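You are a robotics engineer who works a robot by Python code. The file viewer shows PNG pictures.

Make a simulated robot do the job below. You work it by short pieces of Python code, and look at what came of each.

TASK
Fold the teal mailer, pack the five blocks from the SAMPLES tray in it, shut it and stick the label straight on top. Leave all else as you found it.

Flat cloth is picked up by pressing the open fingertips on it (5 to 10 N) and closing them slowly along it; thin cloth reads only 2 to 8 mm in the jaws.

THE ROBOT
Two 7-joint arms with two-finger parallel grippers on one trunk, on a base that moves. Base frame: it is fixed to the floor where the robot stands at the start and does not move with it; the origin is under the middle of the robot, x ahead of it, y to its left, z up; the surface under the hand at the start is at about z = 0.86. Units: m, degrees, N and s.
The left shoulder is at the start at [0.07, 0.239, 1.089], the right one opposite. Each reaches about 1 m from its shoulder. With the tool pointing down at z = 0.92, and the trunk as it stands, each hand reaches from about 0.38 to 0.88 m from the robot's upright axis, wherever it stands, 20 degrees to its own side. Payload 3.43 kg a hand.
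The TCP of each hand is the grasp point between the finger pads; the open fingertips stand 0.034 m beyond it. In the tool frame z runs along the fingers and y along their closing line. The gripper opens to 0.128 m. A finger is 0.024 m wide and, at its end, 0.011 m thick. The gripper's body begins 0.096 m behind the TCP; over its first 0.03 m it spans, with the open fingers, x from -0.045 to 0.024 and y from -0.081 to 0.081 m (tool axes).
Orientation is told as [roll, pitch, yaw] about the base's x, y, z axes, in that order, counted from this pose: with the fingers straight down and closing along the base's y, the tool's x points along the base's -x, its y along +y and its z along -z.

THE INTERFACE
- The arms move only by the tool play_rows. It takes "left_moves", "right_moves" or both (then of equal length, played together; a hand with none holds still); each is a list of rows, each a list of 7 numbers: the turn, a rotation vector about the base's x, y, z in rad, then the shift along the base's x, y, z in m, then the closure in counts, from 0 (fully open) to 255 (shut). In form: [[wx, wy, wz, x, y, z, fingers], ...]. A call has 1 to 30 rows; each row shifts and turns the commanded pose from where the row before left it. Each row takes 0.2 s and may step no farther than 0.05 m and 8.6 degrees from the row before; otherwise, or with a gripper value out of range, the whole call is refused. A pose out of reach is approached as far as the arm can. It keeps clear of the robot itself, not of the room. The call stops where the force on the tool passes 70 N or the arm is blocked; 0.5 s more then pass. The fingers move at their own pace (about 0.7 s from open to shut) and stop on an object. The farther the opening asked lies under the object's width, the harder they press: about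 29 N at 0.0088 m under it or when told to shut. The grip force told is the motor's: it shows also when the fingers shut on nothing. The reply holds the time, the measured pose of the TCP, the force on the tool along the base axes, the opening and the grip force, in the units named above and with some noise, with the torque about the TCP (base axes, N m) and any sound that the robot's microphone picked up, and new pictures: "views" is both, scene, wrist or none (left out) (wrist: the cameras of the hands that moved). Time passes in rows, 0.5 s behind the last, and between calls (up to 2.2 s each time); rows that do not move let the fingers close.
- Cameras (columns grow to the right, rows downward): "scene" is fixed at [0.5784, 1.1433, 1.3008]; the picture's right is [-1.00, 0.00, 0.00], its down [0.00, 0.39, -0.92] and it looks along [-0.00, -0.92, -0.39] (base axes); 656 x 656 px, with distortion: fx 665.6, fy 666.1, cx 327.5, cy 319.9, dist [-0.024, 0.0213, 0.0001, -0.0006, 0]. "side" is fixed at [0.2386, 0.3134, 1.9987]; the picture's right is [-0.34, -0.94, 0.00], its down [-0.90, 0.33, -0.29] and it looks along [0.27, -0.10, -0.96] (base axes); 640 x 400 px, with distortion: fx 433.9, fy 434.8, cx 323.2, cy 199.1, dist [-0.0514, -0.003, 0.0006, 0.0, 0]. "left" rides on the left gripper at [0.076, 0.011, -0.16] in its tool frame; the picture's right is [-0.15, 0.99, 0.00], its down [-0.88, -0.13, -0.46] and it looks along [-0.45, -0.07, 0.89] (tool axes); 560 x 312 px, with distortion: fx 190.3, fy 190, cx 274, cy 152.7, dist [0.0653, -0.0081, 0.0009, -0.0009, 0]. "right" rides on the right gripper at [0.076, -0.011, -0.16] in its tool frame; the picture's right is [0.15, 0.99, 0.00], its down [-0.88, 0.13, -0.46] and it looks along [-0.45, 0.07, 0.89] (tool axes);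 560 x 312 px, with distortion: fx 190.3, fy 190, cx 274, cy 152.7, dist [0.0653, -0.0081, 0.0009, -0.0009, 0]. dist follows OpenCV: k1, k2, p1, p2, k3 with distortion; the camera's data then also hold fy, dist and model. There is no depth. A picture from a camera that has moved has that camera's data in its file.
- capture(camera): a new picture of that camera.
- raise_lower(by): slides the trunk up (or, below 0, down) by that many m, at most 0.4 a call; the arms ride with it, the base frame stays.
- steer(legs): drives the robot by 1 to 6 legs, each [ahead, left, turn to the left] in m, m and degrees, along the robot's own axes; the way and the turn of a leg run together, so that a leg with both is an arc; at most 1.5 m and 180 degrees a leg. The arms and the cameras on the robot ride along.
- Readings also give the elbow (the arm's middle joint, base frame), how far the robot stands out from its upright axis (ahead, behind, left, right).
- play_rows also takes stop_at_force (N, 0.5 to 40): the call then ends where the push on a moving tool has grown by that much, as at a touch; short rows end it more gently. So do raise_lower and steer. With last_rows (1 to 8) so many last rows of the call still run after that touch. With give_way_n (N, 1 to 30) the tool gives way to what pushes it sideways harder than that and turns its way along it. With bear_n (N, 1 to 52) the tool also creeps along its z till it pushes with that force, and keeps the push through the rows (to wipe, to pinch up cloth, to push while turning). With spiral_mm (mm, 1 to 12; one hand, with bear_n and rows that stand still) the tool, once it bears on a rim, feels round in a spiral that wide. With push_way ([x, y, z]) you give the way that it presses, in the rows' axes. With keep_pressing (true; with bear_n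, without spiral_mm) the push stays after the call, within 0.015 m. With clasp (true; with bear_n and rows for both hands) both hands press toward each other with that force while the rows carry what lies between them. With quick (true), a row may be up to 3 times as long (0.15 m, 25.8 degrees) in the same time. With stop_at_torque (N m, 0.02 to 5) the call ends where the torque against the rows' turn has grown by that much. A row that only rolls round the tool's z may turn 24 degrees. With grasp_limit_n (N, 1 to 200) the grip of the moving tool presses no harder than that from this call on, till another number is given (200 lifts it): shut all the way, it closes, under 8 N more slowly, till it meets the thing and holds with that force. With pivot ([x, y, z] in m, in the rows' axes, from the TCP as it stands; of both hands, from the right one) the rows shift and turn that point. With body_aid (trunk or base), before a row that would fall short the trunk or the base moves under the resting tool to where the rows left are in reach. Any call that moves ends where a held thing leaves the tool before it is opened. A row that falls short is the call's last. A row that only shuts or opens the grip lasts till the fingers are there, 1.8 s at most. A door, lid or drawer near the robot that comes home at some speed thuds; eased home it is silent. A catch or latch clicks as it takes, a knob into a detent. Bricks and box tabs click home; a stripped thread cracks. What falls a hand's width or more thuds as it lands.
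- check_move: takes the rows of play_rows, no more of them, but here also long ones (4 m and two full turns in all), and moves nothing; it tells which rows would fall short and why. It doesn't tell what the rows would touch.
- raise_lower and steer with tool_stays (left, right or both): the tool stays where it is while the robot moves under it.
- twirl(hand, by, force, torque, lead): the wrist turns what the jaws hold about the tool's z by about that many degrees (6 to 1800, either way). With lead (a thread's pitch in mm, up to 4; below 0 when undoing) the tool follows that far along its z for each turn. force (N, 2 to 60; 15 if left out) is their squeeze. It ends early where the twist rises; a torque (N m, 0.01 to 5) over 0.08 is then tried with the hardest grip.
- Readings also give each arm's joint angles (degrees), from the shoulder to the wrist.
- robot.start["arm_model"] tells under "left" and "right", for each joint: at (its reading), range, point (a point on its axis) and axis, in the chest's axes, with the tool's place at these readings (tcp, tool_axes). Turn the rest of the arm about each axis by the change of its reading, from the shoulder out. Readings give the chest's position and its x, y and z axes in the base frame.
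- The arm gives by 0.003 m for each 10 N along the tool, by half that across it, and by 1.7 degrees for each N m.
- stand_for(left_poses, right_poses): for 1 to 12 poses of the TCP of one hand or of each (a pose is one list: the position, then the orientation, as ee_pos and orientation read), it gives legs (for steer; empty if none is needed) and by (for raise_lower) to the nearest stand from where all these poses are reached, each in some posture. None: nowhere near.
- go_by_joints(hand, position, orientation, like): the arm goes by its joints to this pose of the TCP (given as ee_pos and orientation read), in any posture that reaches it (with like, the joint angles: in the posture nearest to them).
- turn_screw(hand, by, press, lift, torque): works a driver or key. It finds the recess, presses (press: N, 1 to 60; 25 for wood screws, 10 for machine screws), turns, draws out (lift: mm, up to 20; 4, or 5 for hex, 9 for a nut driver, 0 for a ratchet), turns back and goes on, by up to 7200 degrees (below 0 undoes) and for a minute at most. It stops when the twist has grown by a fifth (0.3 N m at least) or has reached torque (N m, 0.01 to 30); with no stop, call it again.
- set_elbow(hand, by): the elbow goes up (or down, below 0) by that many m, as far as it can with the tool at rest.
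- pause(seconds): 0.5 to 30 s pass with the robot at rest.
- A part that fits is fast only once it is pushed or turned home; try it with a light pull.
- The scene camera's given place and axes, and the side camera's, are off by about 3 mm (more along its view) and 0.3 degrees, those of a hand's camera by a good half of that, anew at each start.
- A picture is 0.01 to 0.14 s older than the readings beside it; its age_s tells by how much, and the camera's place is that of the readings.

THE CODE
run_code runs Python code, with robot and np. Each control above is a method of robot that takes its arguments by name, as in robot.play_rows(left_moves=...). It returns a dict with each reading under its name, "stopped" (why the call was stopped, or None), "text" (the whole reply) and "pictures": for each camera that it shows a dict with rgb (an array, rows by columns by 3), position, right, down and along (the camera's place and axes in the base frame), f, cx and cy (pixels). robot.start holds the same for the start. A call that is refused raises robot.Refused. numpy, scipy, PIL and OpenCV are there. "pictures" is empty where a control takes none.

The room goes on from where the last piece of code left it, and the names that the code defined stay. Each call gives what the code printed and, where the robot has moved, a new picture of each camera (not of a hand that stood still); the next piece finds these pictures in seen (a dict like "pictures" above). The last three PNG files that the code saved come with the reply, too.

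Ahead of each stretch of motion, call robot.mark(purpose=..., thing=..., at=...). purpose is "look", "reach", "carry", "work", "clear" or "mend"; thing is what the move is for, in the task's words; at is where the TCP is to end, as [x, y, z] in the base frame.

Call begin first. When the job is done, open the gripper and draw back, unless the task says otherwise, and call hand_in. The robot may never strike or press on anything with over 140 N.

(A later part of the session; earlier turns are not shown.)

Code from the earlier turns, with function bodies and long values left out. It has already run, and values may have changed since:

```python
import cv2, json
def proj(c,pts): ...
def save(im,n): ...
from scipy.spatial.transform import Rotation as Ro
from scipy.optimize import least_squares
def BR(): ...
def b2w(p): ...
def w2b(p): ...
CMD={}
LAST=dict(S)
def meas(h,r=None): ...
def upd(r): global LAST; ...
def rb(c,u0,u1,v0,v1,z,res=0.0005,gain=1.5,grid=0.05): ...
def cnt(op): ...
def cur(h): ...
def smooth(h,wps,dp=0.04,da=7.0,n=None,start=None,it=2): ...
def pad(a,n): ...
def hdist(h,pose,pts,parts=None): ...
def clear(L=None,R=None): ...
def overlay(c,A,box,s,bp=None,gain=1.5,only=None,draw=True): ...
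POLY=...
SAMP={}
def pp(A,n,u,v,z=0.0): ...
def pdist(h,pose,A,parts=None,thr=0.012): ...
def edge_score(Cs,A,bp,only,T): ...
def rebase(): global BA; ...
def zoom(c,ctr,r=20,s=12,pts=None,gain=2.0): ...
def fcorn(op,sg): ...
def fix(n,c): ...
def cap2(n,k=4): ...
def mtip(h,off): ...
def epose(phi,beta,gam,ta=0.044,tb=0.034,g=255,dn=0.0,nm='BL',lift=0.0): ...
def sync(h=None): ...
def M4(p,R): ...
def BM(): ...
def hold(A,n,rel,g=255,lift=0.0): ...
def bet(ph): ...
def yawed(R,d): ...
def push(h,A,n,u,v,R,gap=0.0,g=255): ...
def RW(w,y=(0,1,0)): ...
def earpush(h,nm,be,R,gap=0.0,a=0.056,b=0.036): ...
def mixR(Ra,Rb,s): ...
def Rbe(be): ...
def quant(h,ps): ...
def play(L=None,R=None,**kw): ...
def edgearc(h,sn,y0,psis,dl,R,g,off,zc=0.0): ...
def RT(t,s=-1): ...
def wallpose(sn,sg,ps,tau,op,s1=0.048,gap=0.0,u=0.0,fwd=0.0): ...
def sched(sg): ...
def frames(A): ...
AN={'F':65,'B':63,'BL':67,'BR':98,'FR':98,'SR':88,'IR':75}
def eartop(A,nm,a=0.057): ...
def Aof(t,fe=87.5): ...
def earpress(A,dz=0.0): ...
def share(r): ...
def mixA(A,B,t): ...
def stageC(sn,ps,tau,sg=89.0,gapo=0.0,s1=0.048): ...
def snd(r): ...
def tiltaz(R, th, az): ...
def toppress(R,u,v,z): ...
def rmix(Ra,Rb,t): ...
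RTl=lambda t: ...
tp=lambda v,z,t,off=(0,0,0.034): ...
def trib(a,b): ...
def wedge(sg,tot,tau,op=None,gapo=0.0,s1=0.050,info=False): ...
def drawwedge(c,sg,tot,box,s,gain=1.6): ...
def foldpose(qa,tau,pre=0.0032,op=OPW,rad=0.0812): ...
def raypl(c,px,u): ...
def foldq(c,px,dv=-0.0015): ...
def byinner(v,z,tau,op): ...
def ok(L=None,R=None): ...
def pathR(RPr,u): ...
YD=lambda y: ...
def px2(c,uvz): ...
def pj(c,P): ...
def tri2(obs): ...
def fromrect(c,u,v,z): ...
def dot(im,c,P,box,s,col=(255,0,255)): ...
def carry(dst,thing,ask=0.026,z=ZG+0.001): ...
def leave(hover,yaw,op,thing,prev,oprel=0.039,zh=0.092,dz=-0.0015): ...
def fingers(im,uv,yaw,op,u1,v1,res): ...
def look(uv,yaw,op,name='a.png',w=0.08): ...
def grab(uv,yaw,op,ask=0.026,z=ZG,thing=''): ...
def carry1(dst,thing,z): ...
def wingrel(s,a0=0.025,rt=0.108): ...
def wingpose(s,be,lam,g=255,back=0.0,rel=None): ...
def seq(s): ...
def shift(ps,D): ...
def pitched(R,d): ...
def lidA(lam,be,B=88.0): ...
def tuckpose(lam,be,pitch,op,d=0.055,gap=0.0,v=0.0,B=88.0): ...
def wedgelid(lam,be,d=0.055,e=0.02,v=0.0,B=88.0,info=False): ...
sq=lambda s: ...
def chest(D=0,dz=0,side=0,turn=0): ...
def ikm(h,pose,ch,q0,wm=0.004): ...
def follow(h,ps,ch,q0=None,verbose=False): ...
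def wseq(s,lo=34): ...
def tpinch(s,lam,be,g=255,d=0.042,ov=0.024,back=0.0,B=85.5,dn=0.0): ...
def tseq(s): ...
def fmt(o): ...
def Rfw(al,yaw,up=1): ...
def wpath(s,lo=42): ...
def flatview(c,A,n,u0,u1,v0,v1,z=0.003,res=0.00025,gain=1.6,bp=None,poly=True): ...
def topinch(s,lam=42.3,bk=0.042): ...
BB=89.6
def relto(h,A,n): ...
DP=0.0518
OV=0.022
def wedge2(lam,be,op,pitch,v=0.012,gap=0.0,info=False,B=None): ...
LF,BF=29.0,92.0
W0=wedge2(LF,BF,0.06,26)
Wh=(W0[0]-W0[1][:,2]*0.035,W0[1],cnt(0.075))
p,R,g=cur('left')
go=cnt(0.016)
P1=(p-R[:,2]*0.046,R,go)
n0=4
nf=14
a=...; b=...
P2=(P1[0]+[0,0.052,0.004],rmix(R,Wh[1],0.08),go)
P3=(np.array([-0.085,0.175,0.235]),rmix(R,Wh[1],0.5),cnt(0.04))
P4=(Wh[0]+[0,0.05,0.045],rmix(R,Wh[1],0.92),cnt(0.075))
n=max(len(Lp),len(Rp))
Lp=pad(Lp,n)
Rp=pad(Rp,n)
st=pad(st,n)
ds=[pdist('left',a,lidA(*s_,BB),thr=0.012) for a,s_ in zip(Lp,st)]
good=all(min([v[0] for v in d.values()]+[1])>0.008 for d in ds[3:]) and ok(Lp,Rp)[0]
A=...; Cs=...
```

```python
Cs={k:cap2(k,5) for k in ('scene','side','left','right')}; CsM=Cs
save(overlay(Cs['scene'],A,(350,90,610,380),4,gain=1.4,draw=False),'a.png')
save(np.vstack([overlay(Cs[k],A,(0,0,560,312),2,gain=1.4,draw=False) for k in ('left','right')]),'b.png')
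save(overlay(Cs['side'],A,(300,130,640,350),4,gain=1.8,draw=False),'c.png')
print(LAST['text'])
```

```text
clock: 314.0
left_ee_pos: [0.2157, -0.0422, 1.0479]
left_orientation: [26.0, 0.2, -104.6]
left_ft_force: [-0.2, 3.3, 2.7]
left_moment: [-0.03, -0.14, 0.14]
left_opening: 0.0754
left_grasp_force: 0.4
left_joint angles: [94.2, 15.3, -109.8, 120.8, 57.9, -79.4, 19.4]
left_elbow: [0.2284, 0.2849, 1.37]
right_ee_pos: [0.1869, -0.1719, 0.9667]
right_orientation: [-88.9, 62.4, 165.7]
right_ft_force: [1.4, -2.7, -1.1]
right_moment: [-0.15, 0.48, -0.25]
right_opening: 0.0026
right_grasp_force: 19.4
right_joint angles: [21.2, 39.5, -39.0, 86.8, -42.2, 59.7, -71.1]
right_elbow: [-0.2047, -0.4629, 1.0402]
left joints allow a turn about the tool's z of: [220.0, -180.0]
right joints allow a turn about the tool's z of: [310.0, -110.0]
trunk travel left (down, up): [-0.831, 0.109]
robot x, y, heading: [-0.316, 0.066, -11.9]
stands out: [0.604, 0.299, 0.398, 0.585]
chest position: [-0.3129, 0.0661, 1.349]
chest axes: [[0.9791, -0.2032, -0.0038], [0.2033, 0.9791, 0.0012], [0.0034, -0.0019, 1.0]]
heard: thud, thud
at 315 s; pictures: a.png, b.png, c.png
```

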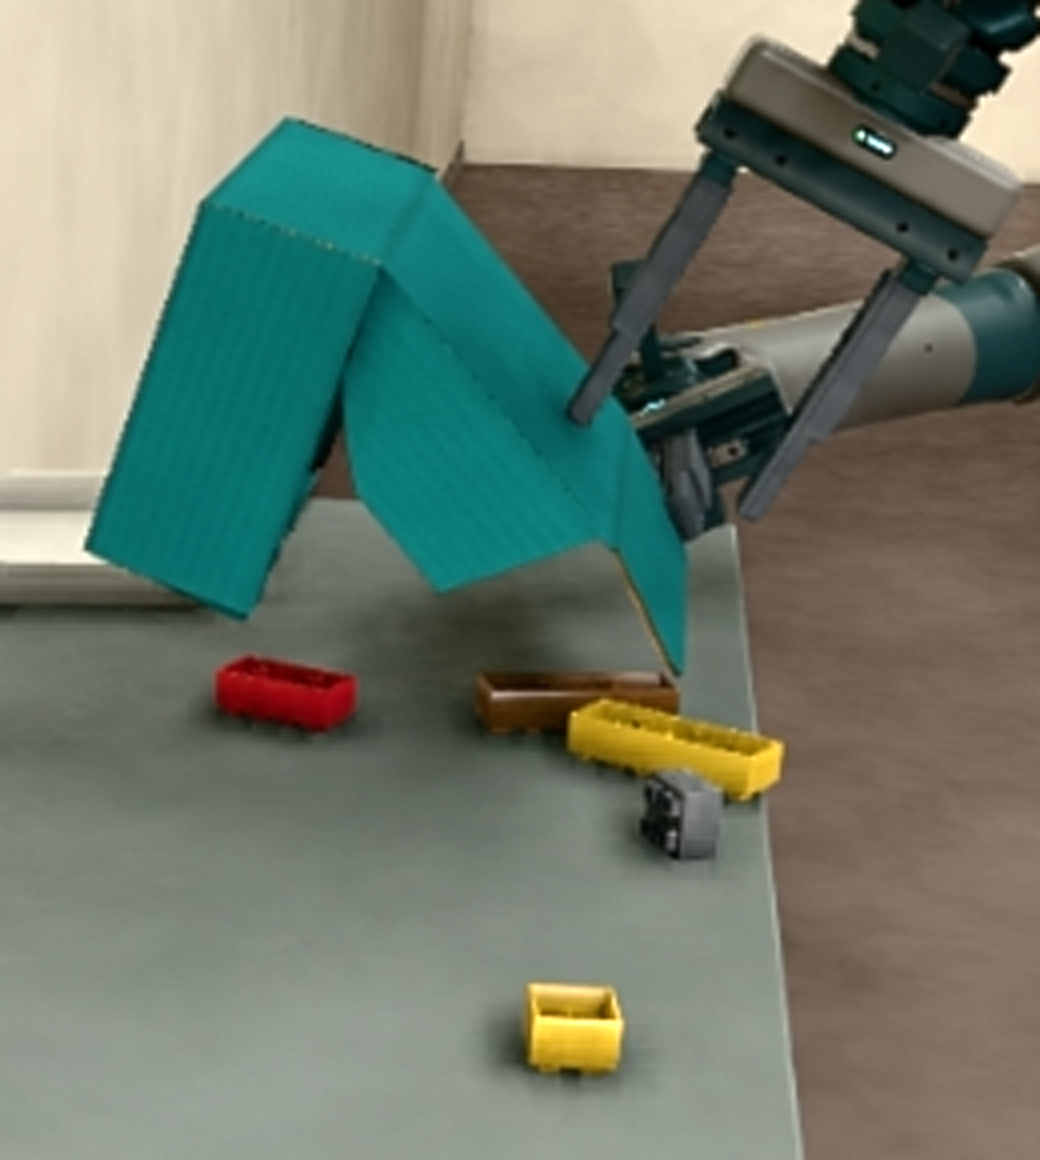

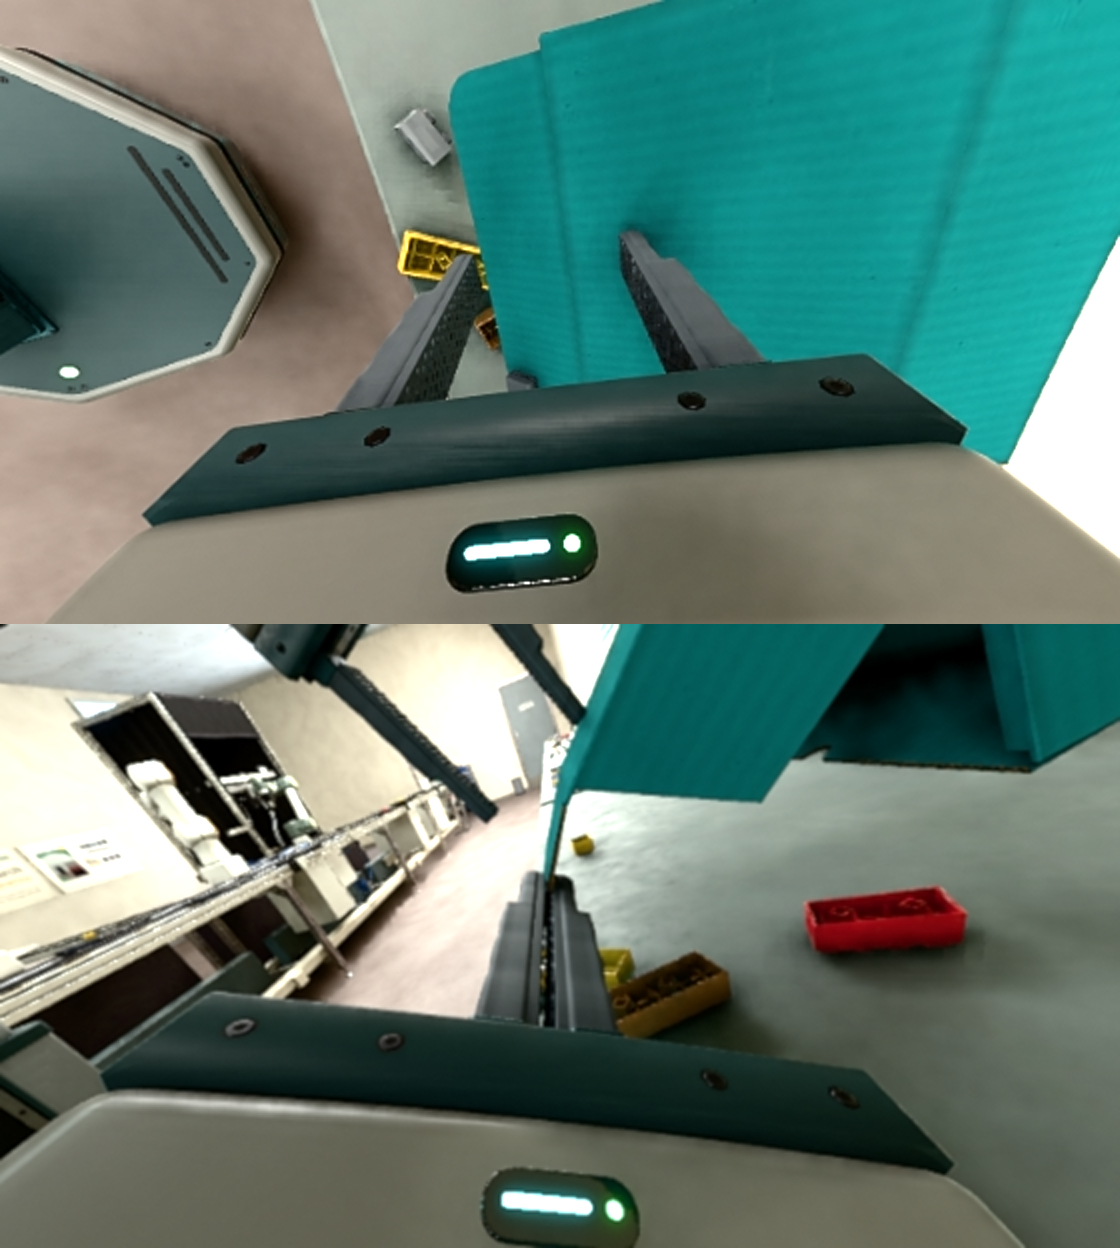

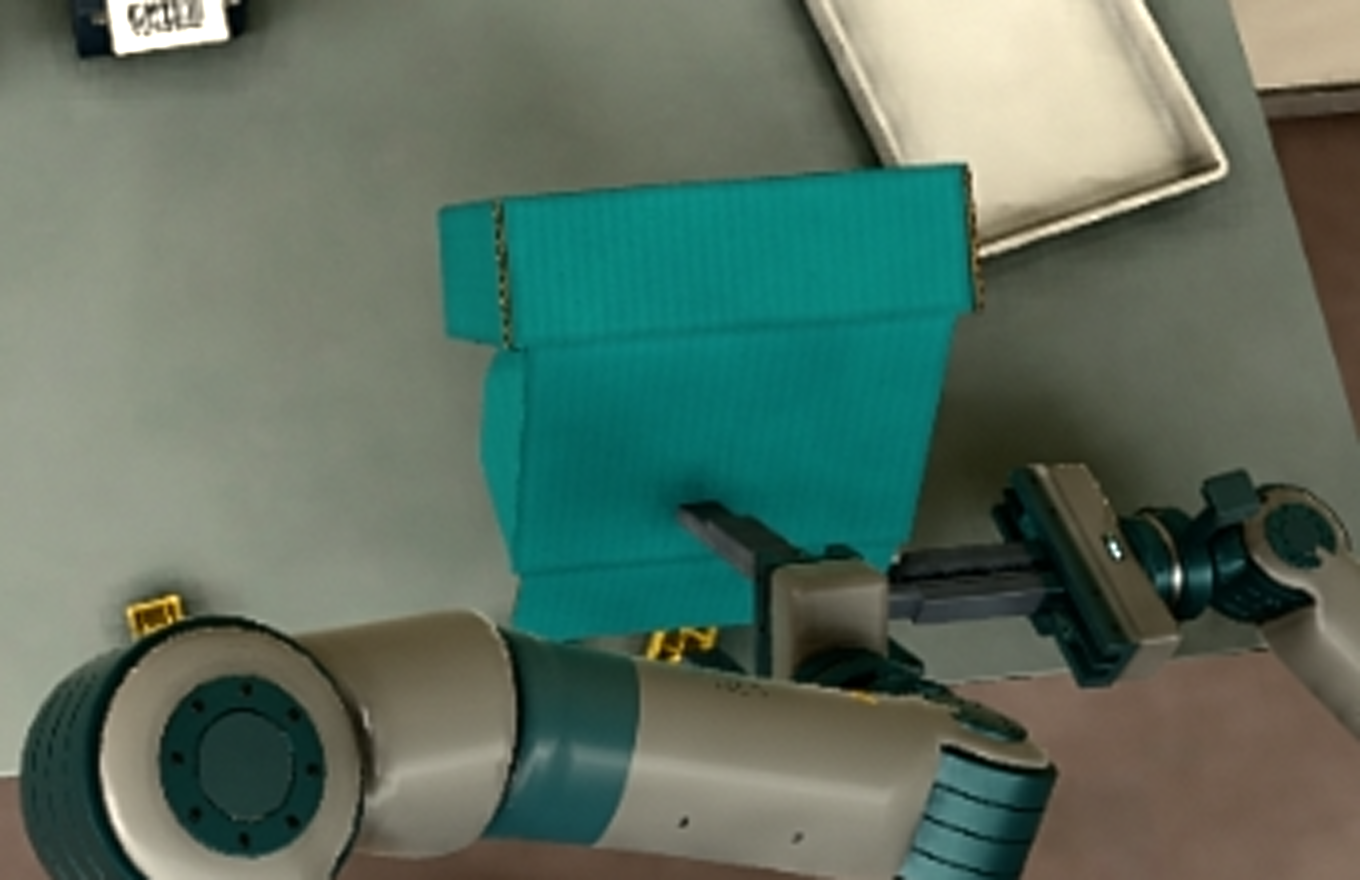

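```python
r=robot.pause(seconds=1.5)
print([l for l in r['text'].split('\n') if 'force' in l or 'moment' in l or 'heard' in l]); upd(r)
# general 6-dof pose model, rooted at the tuck flap
def worldpanels(T,A):   # T: pose of the base panel in box frame
    return {n:(np.array([[u,v,0.0015,1] for u,v in POLY[n]])@(T@M).T)[:,:3] for n,M in frames(A).items()}
def ovT(c,T,A,box,s,gain=1.4,only=('lid','tuck','WL','WR','SL','SR','F','B','base')):
    im=overlay(c,A,box,s,gain=gain,draw=False); x0,y0=box[:2]
    for n,poly in worldpanels(T,A).items():
        if n not in only: continue
        q=np.vstack([np.linspace(poly[i],poly[(i+1)%len(poly)],8) for i in range(len(poly))])
        z=(b2w(q)-c['position'])@c['along']
        uv=(proj(c,b2w(q))-[x0,y0]+0.5)*s-0.5
        for a,b,za,zb in zip(uv[:-1],uv[1:],z[:-1],z[1:]):
            if min(za,zb)>0.03 and abs(a).max()<5000 and abs(b).max()<5000: cv2.line(im,tuple(np.round(a).astype(int)),tuple(np.round(b).astype(int)),(255,80,80),1)
    return im
RELT=np.eye(4); RELT[:3,:3]=np.c_[[-1,0,0],np.cross([0,1,0],[-1,0,0]),[0,1,0]]; RELT[:3,3]=[0.3085+DP,-0.121,0.0015]
def Tfrom(A,rel=None):
    p,R=meas('right'); return M4(w2b(p),BR().T@R)@np.linalg.inv(RELT if rel is None else rel)@np.linalg.inv(frames(A)['tuck'])
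Ah={**AN,'B':88,'lid':27,'tuck':12,'WL':50,'WR':50}
T=Tfrom(Ah)
save(ovT(CsM['scene'],T,Ah,(350,90,610,300),5),'a.png')
save(np.vstack([ovT(CsM[k],T,Ah,(0,0,560,312),2) for k in ('left','right')]),'b.png')
save(ovT(CsM['side'],T,Ah,(380,150,600,310),5,gain=1.8),'c.png')
```

```text
['left_ft_force: [-0.8, 3.2, 2.2]', 'left_mean force: [-0.53, 3.01, 2.73]', 'left_moment: [-0.03, -0.1, 0.16]', 'left_grasp_force: 0.3', 'right_ft_force: [0.5, -3.6, 0.8]', 'right_mean force: [0.64, -3.22, 0.18]', 'right_moment: [-0.17, 0.47, -0.29]', 'right_grasp_force: 20.1']
at 316 s; pictures: scene, side, a.png, b.png, c.png
```

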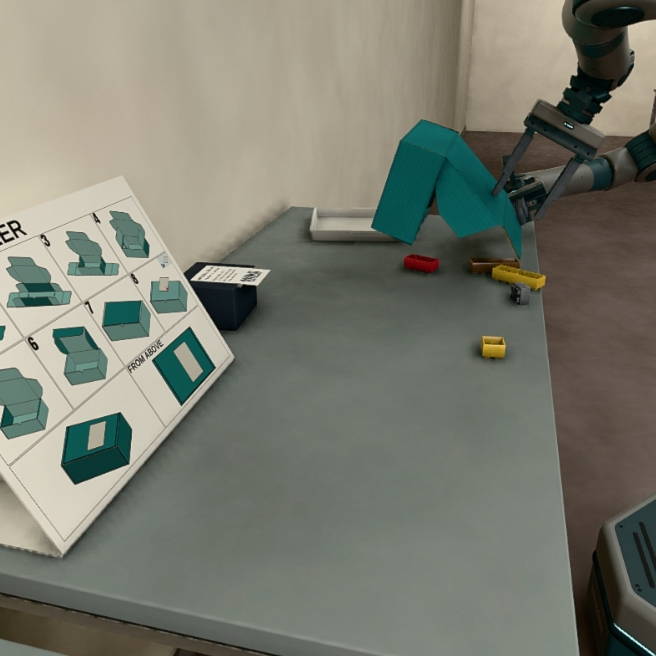

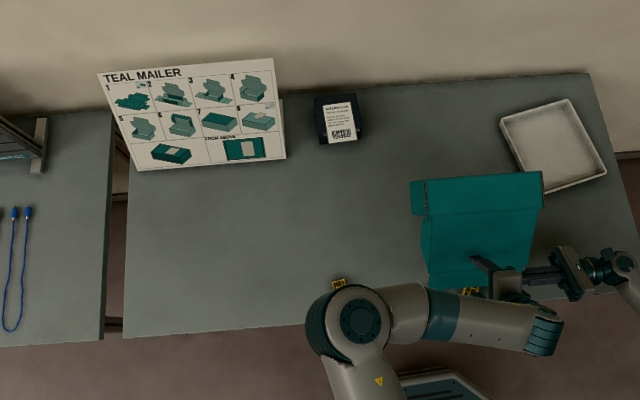

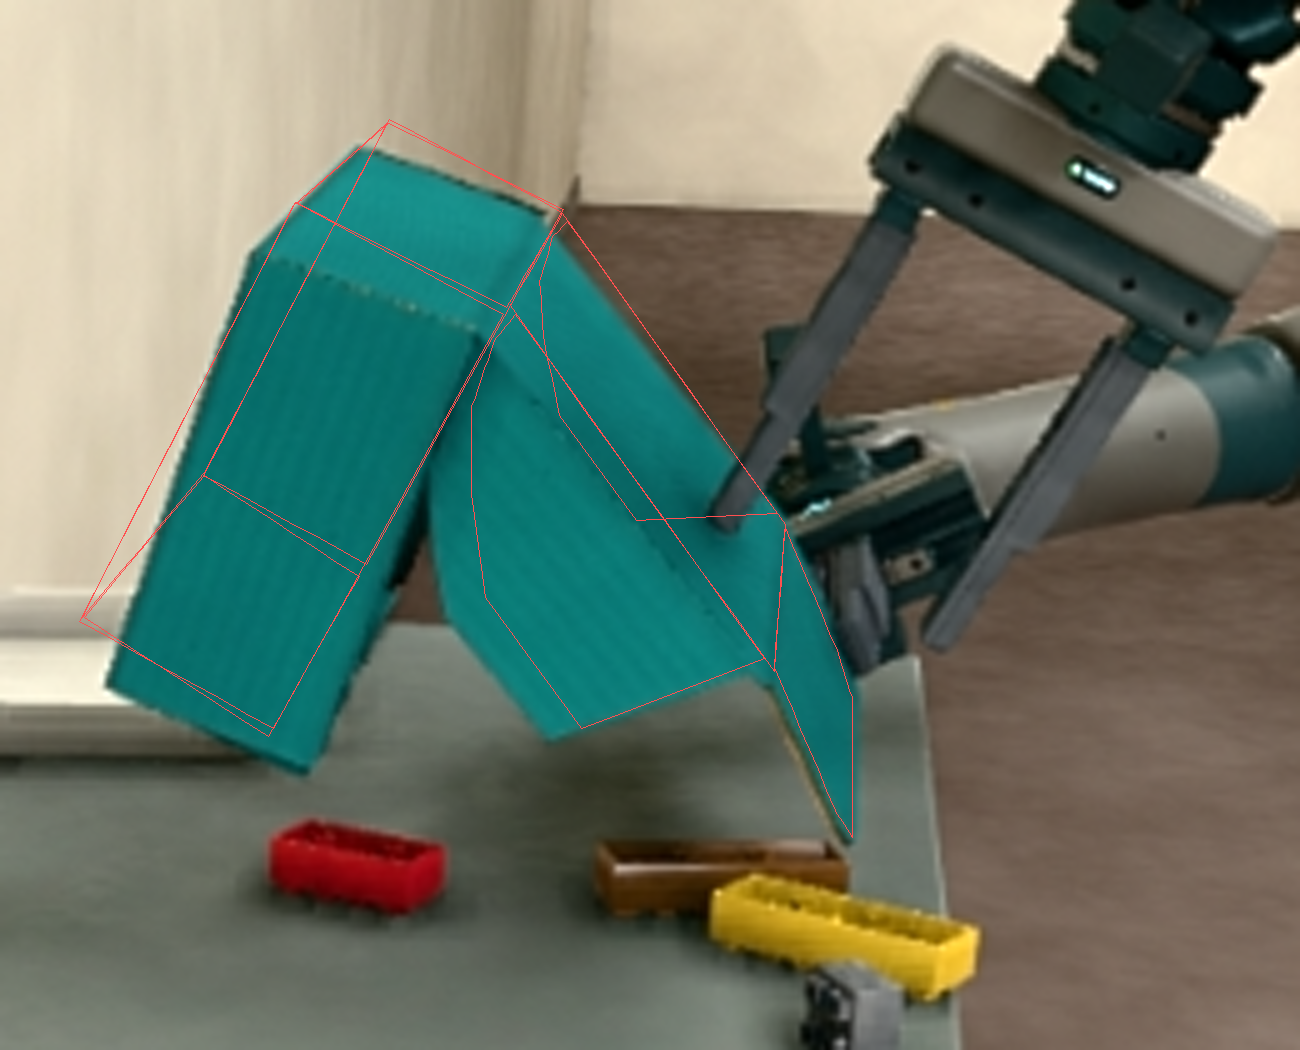

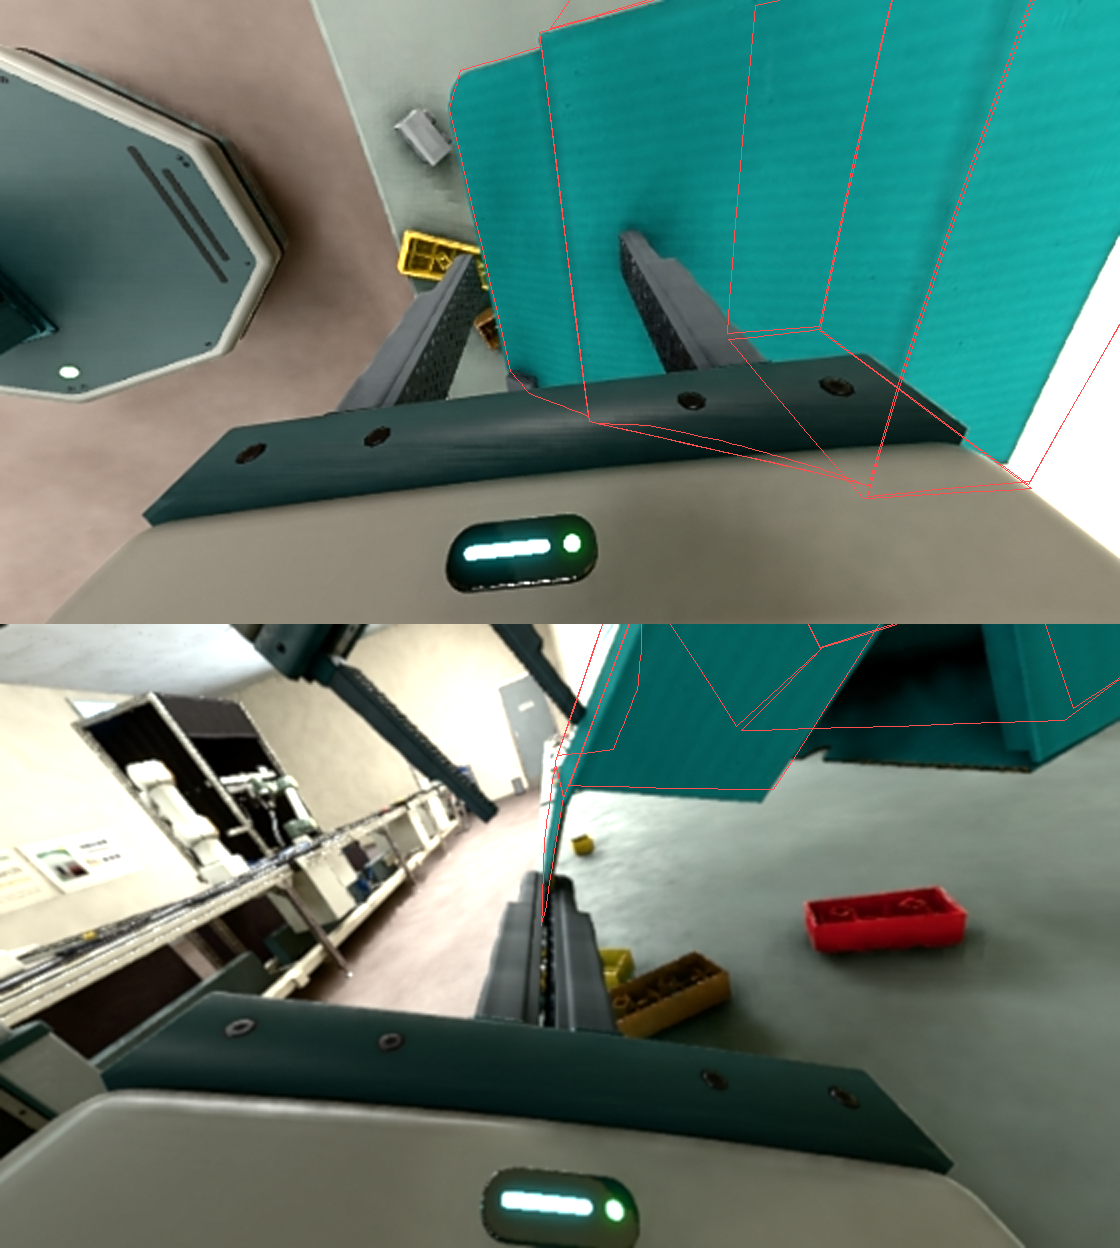

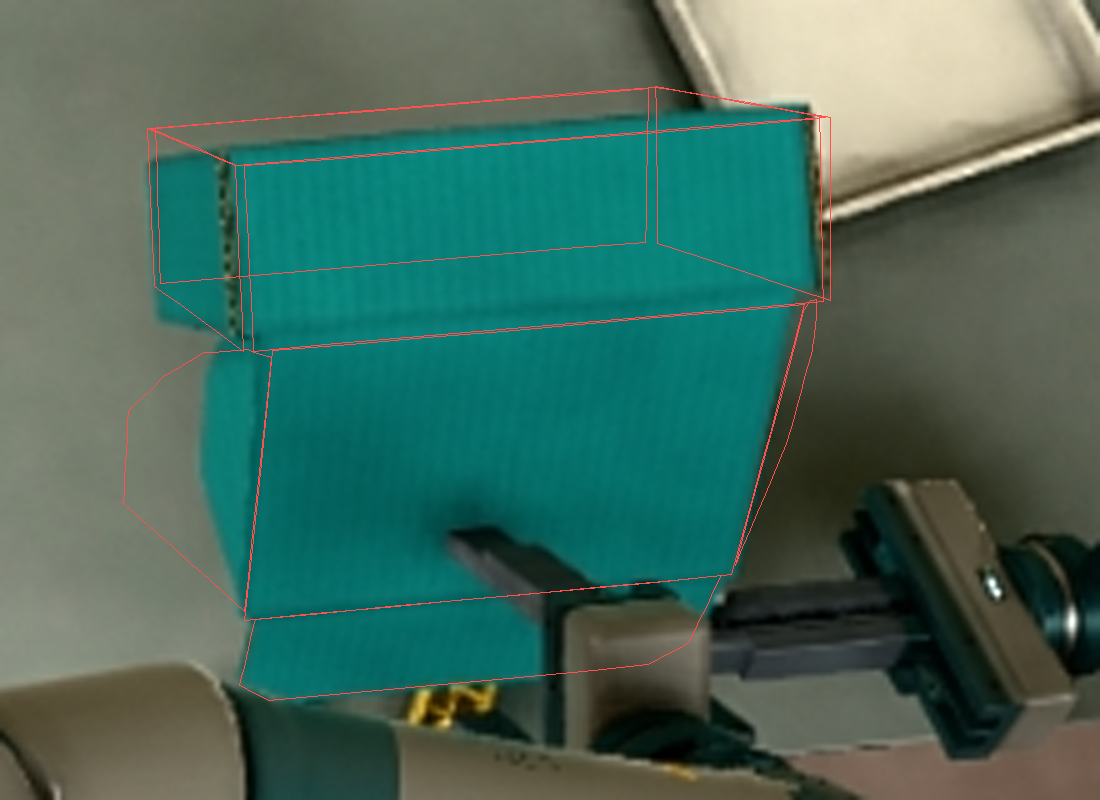

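```python
def S(x,y,o,s): return (np.array([x,y])+0.5)/s-0.5+np.array(o)
def fitT(obs,Cs,A0,free,T0f,wp=(300,60)):
    def un(x):
        A=dict(A0); A.update({k:x[6+i] for i,k in enumerate(free)})
        d=M4(x[:3]/1000,Ro.from_rotvec(np.radians(x[3:6])).as_matrix()); return A,T0f(A,d)
    def f(x):
        A,T=un(x); F=frames(A); o=[]
        for cam,uv,n,q in obs:
            P=(T@F[n]@np.r_[q,1])[:3]; o+=list(proj(Cs[cam],b2w(P[None]))[0]-uv)
        return np.r_[o,x[:3]/1000*wp[0],np.radians(x[3:6])*wp[1]*0.5,[(x[6+i]-A0[k])*0.02 for i,k in enumerate(free)]]
    s=least_squares(f,np.r_[np.zeros(6),[A0[k] for k in free]]); A,T=un(s.x)
    print('d',s.x[:6].round(1),{k:round(A[k],1) for k in free},'res',np.abs(s.fun[:2*len(obs)]).round(1)); return A,T,s.x[:6]
sc=lambda x,y:S(x,y,(350,90),5); sd=lambda x,y:S(x,y,(380,150),5); rt=lambda x,y:S(x,y-624,(0,0),2); lf=lambda x,y:S(x,y,(0,0),2)
obs=[('scene',sc(255,252),'base',(0.081,0.127,0)),('scene',sc(358,147),'base',(0.081,-0.127,0)),('scene',sc(548,213),'B',(0.157,-0.124,0)),('scene',sc(478,332),'B',(0.157,0.124,0)),
 ('scene',sc(107,684),'base',(-0.081,0.127,0)),('scene',sc(307,775),'F',(-0.156,0.124,0.001)),('scene',sc(550,741),'WL',(0.2795,0.184,0.001)),('scene',sc(755,677),'WL',(0.303,0.114,0)),
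 ('side',sd(228,148),'base',(0.081,0.125,0)),('side',sd(805,104),'base',(0.081,-0.125,0)),('side',sd(240,338),'B',(0.157,0.124,0)),('side',sd(822,290),'B',(0.157,-0.124,0)),
 ('side',sd(148,162),'base',(-0.081,0.127,0)),('side',sd(203,470),'WL',(0.225,0.184,0)),
 ('right',rt(762,802),'WR',(0.2795,-0.184,0)),('right',rt(1033,771),'F',(-0.156,-0.124,0)),('left',lf(540,33),'lid',(0.3085,0.115,0))]
Ah={**AN,'B':88,'lid':30,'tuck':15,'WL':75,'WR':70}
Ah,T,dd=fitT(obs,CsM,Ah,['tuck','lid','B','F','WL','WR'],lambda A,d:Tfrom(A,RELT@d))
print('base pitch',np.degrees(np.arctan2(T[2,0],T[0,0])),'lowest',{n:round(p[:,2].min(),3) for n,p in worldpanels(T,Ah).items() if n in('F','SL','SR','tuck','WL','WR')})
save(ovT(CsM['scene'],T,Ah,(350,90,610,300),5),'a.png')
save(np.hstack([rb(CsM['scene'],-0.16,0.2,-0.15,0.35,0.023,res=0.0006),rb(CsM['left'],-0.16,0.2,-0.15,0.35,0.023,res=0.0006)]),'b.png')
save(rb(CsM['right'],-0.16,0.2,-0.15,0.35,0.023,res=0.0006),'c.png')
```

```text
d [-2.8  3.   3.6  0.7  1.1  0.9] {'tuck': np.float64(17.7), 'lid': np.float64(27.6), 'B': np.float64(89.9), 'F': np.float64(85.0), 'WL': np.float64(79.8), 'WR': np.float64(75.1)} res [ 0.3  0.5  0.3  0.7  0.1  0.5  1.2  0.4  1.7  0.9  1.2  1.5  2.   1.1
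  2.5  3.   0.8  0.5  0.9  0.8  0.4  0.6  0.1  0.2  0.7  1.   2.8 16.2
  0.   0.4  1.1  0.4  2.9  1.9]
base pitch 108.17579123000544 lowest {'F': np.float64(0.101), 'tuck': np.float64(0.087), 'WL': np.float64(0.122), 'SL': np.float64(0.107), 'WR': np.float64(0.131), 'SR': np.float64(0.114)}
at 316 s; pictures: a.png, b.png, c.png
```

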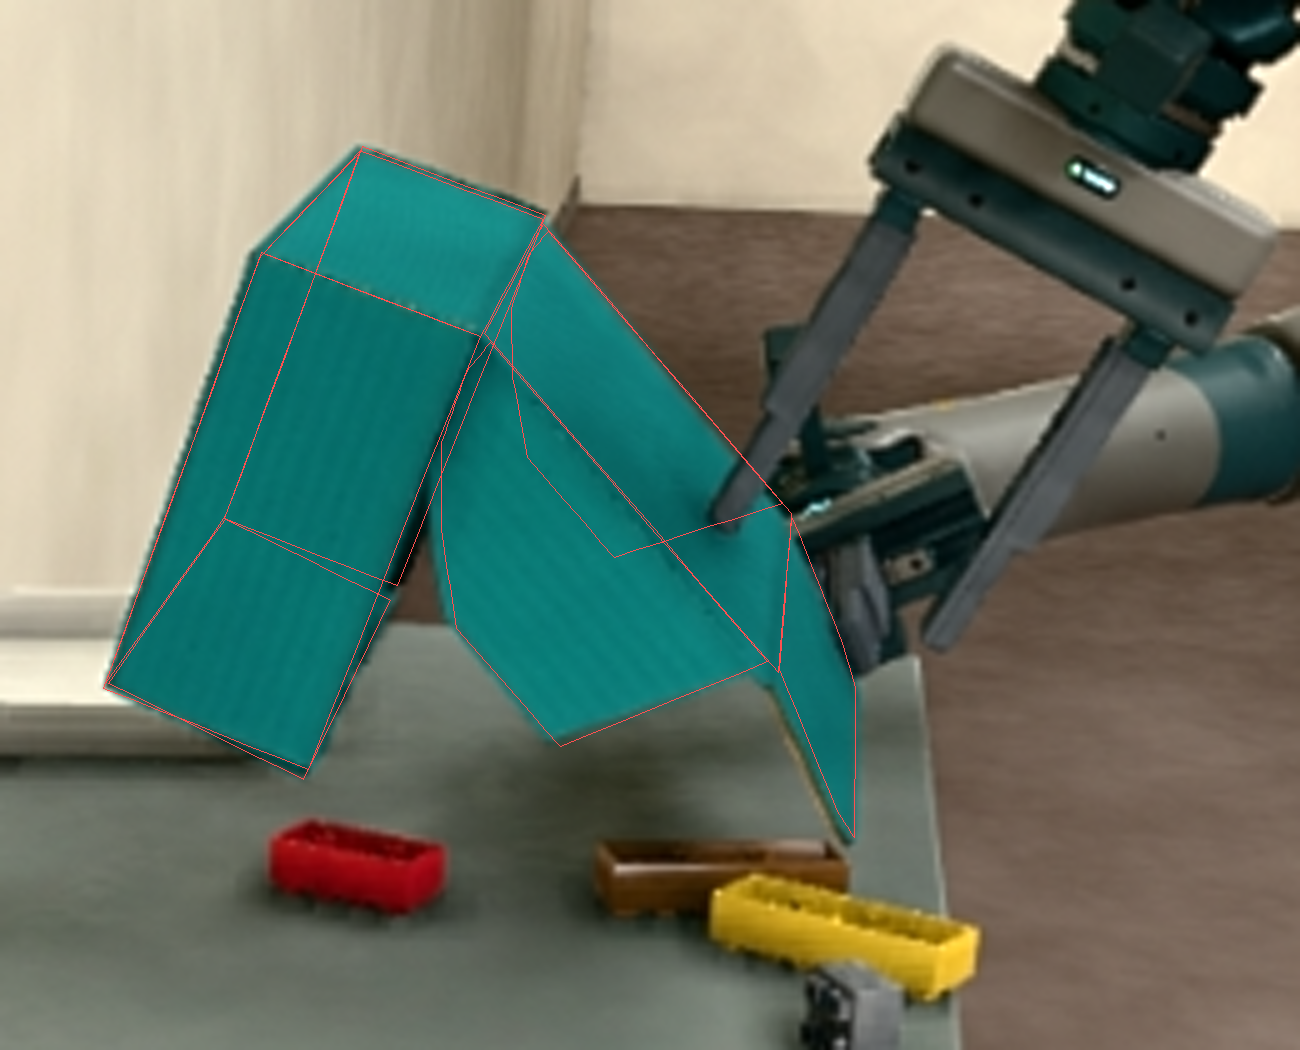

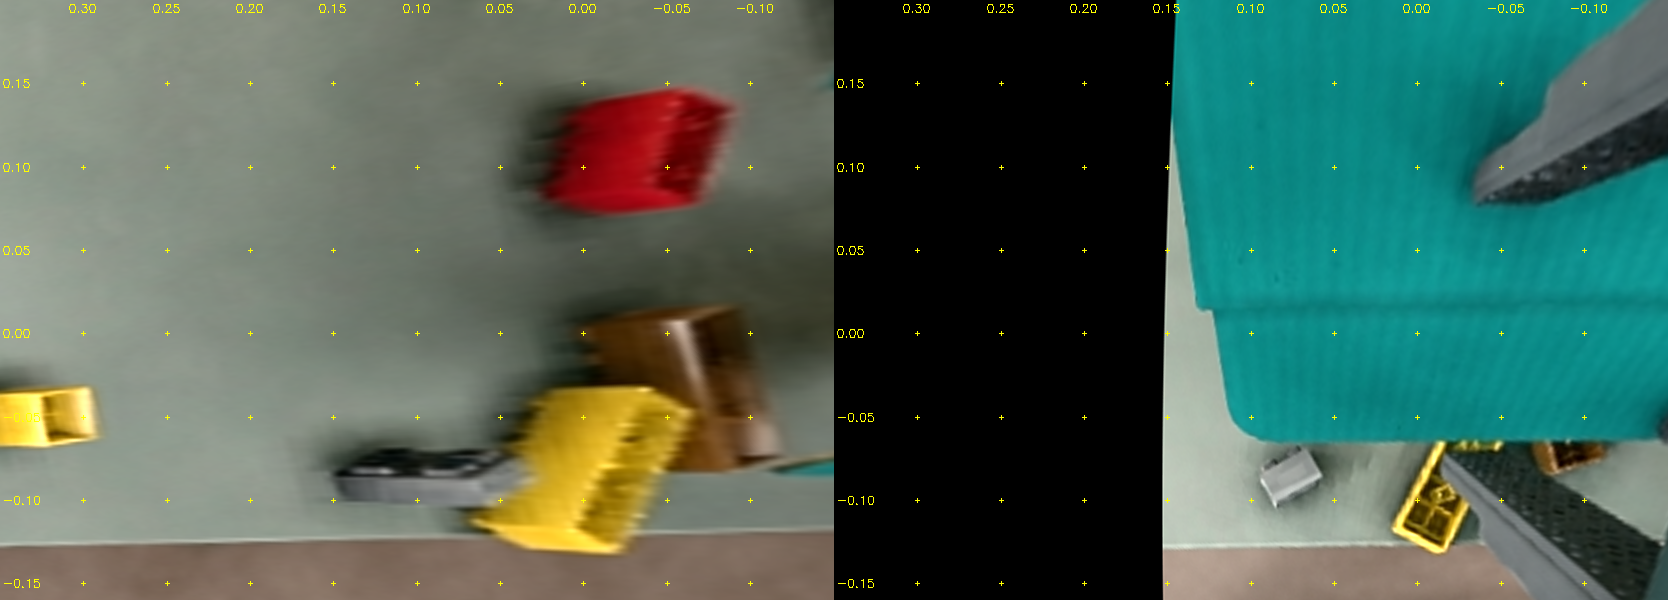

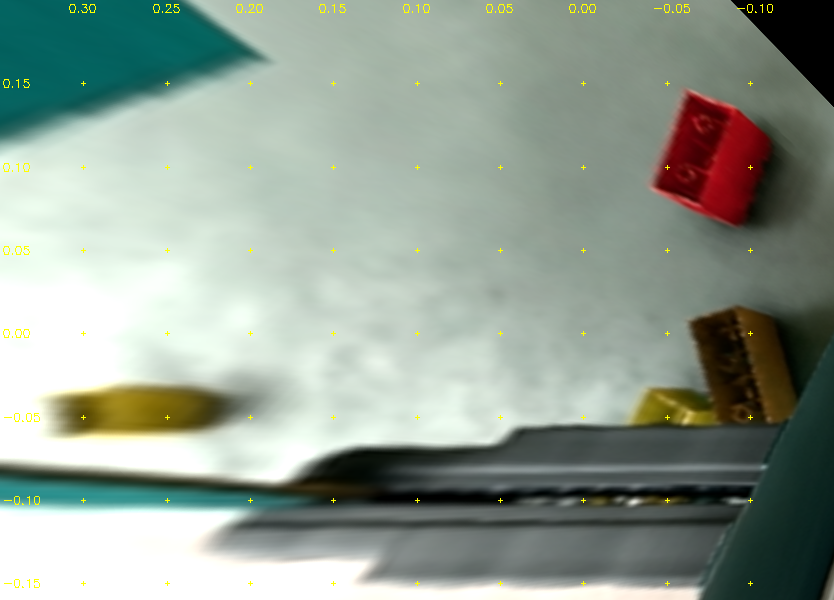

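```python
REL=RELT@M4(dd[:3]/1000*0.5,Ro.from_rotvec(np.radians(dd[3:6])*0.5).as_matrix())
Au={**Ah,'tuck':8,'lid':24,'WL':60,'WR':55}
def Rfor(T,A,rel=None):
    M=T@frames(A)['tuck']@(REL if rel is None else rel); return (M[:3,3],M[:3,:3],255)
def Tof(pose,A,rel=None): return M4(pose[0],pose[1])@np.linalg.inv(REL if rel is None else rel)@np.linalg.inv(frames(A)['tuck'])
Tg=M4([0.15,-0.005,0.075],Ro.from_euler('z',2.0,degrees=True).as_matrix())
sync('right'); sync('left')
Rg=Rfor(Tg,Au); c0=cur('right'); print(c0[0].round(3),Rg[0].round(3),Rg[1][:,2].round(3),np.degrees(Ro.from_matrix(Rg[1]@c0[1].T).magnitude()))
n=17; Rp=[]
for i in range(1,n+1):
    s=i/n; zf=1-(1-s)**1.8
    p=c0[0]+(Rg[0]-c0[0])*np.array([s,s,zf]); Rp.append((p,rmix(c0[1],Rg[1],s),255))
p,R,g=cur('left')
Lw=(np.array([0.08,0.27,0.24]),pitched(YD(-90),15),cnt(0.05))
Lp=smooth('left',[(p+[-0.025,0.005,0.035],R,g),(p+[-0.04,0.10,0.08],R,g),(np.array([-0.06,0.25,0.27]),rmix(R,Lw[1],0.5),g),Lw],dp=0.04,it=1)
Rp=[c0]*5+Rp; n=max(len(Lp),len(Rp)); print(len(Lp),len(Rp)); Lp=pad(Lp,n); Rp=pad(Rp,n)
def boxcloud(T,A): 
    F=frames(A); return np.vstack([(SAMP[k]@(T@F[k]).T)[:,:3] for k in F])
for i,(a,b) in enumerate(zip(Lp,Rp)):
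    Ai={k:Ah[k]+(Au[k]-Ah[k])*min(1,(i+1)/4) for k in Ah}; P=boxcloud(Tof(b,Ai),Ai)
    print(i,b[0].round(3),'low',P[:,2].min().round(3),'umax',P[:,0].max().round(3),'L',hdist('left',a,P))
clear(Lp,Rp); print(ok(Lp,Rp))
```

```text
[-0.068 -0.123  0.106] [ 0.142 -0.125  0.338] [-0.025  1.    -0.005] 121.69507239507234
11 22
0 [-0.068 -0.123  0.106] low 0.089 umax 0.187 L (0.0299, 'tip+')
1 [-0.068 -0.123  0.106] low 0.089 umax 0.188 L (0.0467, 'tip+')
2 [-0.068 -0.123  0.106] low 0.089 umax 0.19 L (0.0583, 'tip+')
3 [-0.068 -0.123  0.106] low 0.089 umax 0.19 L (0.0596, 'tip+')
4 [-0.068 -0.123  0.106] low 0.089 umax 0.19 L (0.059, 'tip+')
5 [-0.056 -0.123  0.13 ] low 0.114 umax 0.21 L (0.0863, 'tip+')
6 [-0.043 -0.123  0.153] low 0.134 umax 0.227 L (0.1162, 'tip+')
7 [-0.031 -0.123  0.175] low 0.131 umax 0.239 L (0.1238, 'tip+')
8 [-0.019 -0.123  0.195] low 0.128 umax 0.246 L (0.1149, 'tip+')
9 [-0.006 -0.123  0.214] low 0.124 umax 0.261 L (0.1102, 'tip+')
10 [ 0.006 -0.124  0.232] low 0.112 umax 0.281 L (0.1112, 'tip+')
11 [ 0.019 -0.124  0.249] low 0.099 umax 0.296 L (0.1116, 'tip+')
12 [ 0.031 -0.124  0.264] low 0.088 umax 0.306 L (0.1119, 'tip+')
13 [ 0.043 -0.124  0.278] low 0.078 umax 0.313 L (0.1121, 'tip+')
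14 [ 0.056 -0.124  0.291] low 0.069 umax 0.315 L (0.1125, 'tip+')
15 [ 0.068 -0.124  0.302] low 0.063 umax 0.313 L (0.1128, 'tip+')
16 [ 0.08  -0.124  0.312] low 0.059 umax 0.308 L (0.1132, 'tip+')
17 [ 0.093 -0.124  0.321] low 0.058 umax 0.298 L (0.1136, 'tip+')
18 [ 0.105 -0.124  0.328] low 0.059 umax 0.286 L (0.114, 'tip+')
19 [ 0.118 -0.124  0.333] low 0.062 umax 0.271 L (0.1144, 'tip+')
20 [ 0.13  -0.124  0.337] low 0.068 umax 0.253 L (0.1148, 'tip+')
21 [ 0.142 -0.125  0.338] low 0.076 umax 0.234 L (0.1152, 'tip+')
hand-hand (0.1132, 'tip-') row 0 lowest body {'left': np.float64(0.27), 'right': np.float64(0.03)}
(True, 'every row is in reach')
at 316 s; pictures: scene, side
```

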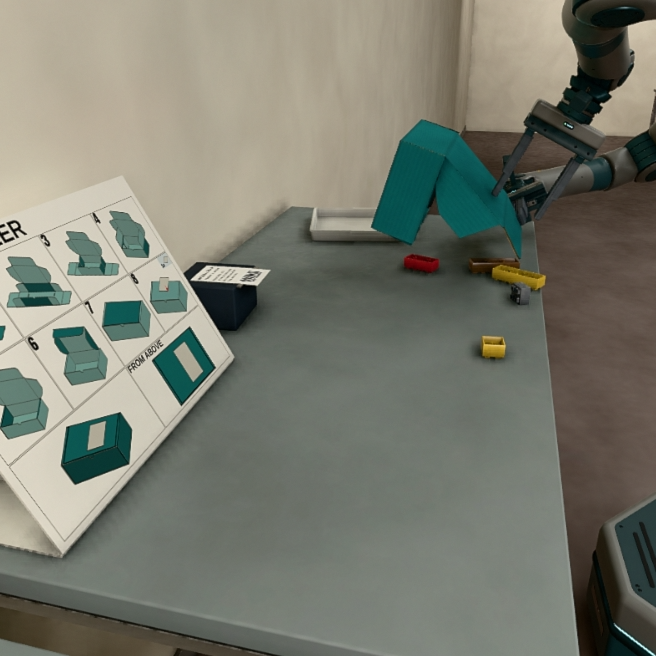

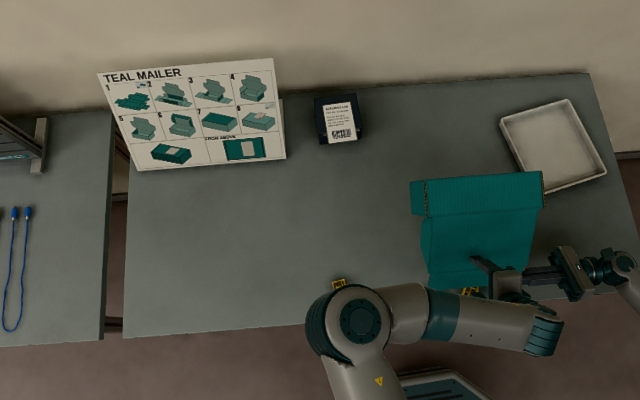

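```python
Lw=(np.array([0.04,0.25,0.20]),pitched(YD(0),20),cnt(0.05))
Lp=smooth('left',[(p+[-0.025,0.005,0.035],R,g),(p+[-0.04,0.10,0.07],rmix(R,Lw[1],0.1),g),(np.array([-0.07,0.24,0.25]),rmix(R,Lw[1],0.5),g),Lw],dp=0.04,it=1,n=16)
Rp=Rp[1:]; n=max(len(Lp),len(Rp)); Lp=pad(Lp,n); Rp=pad(Rp,n)
dm=[]
for i,(a,b) in enumerate(zip(Lp,Rp)):
    Ai={k:Ah[k]+(Au[k]-Ah[k])*min(1,(i+1)/4) for k in Ah}; dm.append(hdist('left',a,boxcloud(Tof(b,Ai),Ai))[0])
print(dm); o=ok(Lp,Rp); print(o)
assert min(dm)>0.015 and o[0]
robot.mark(purpose='mend',thing='turn the tipped mailer upright again',at=[float(x) for x in b2w(Rp[-1][0])])
r=play(L=Lp,R=Rp,grasp_limit_n=28)
Cs={k:cap2(k,4) for k in ('scene','side','left','right')}
T=Tof((*cur('right')[:2],255),Au)
save(ovT(Cs['scene'],T,Au,(300,40,540,340),4),'a.png')
save(np.vstack([ovT(Cs[k],T,Au,(0,0,560,312),2) for k in ('left','right')]),'b.png')
save(ovT(Cs['side'],T,Au,(340,100,600,320),4,gain=1.8),'c.png')
```

```text
[0.028, 0.0431, 0.0522, 0.055, 0.0658, 0.0812, 0.0887, 0.0976, 0.1109, 0.1139, 0.1115, 0.1028, 0.0865, 0.0742, 0.0679, 0.069, 0.0751, 0.0831, 0.0923, 0.0962, 0.0947]
(True, 'every row is in reach')
t 321.3 stopped: None
  left p [0.0411 0.2521 0.1984] z [ 0.345  0.006 -0.938] y [-0.022  1.    -0.002] dmm [ 1.1  2.1 -1.6] F [0.4 0.  0.4] M [0.01 0.01 0.01] op 0.0497 gf 0.0 q [  89   44 -100  104   68  -70   63]
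  right p [ 0.1411 -0.1228  0.34  ] z [-0.027  1.    -0.005] y [-0.85  -0.025 -0.525] dmm [-1.3  1.7  2. ] F [-0.  -1.  -1.5] M [-0.11  0.05  0.01] op 0.0019 gf 28.7 q [ 68  37 -68  61 -19  67  56]
   ["left joints allow a turn about the tool's z of: [240.0, -120.0]", "right joints allow a turn about the tool's z of: [140.0, -250.0]"]
at 321 s; pictures: scene, right, left, side, a.png, b.png, c.png
```

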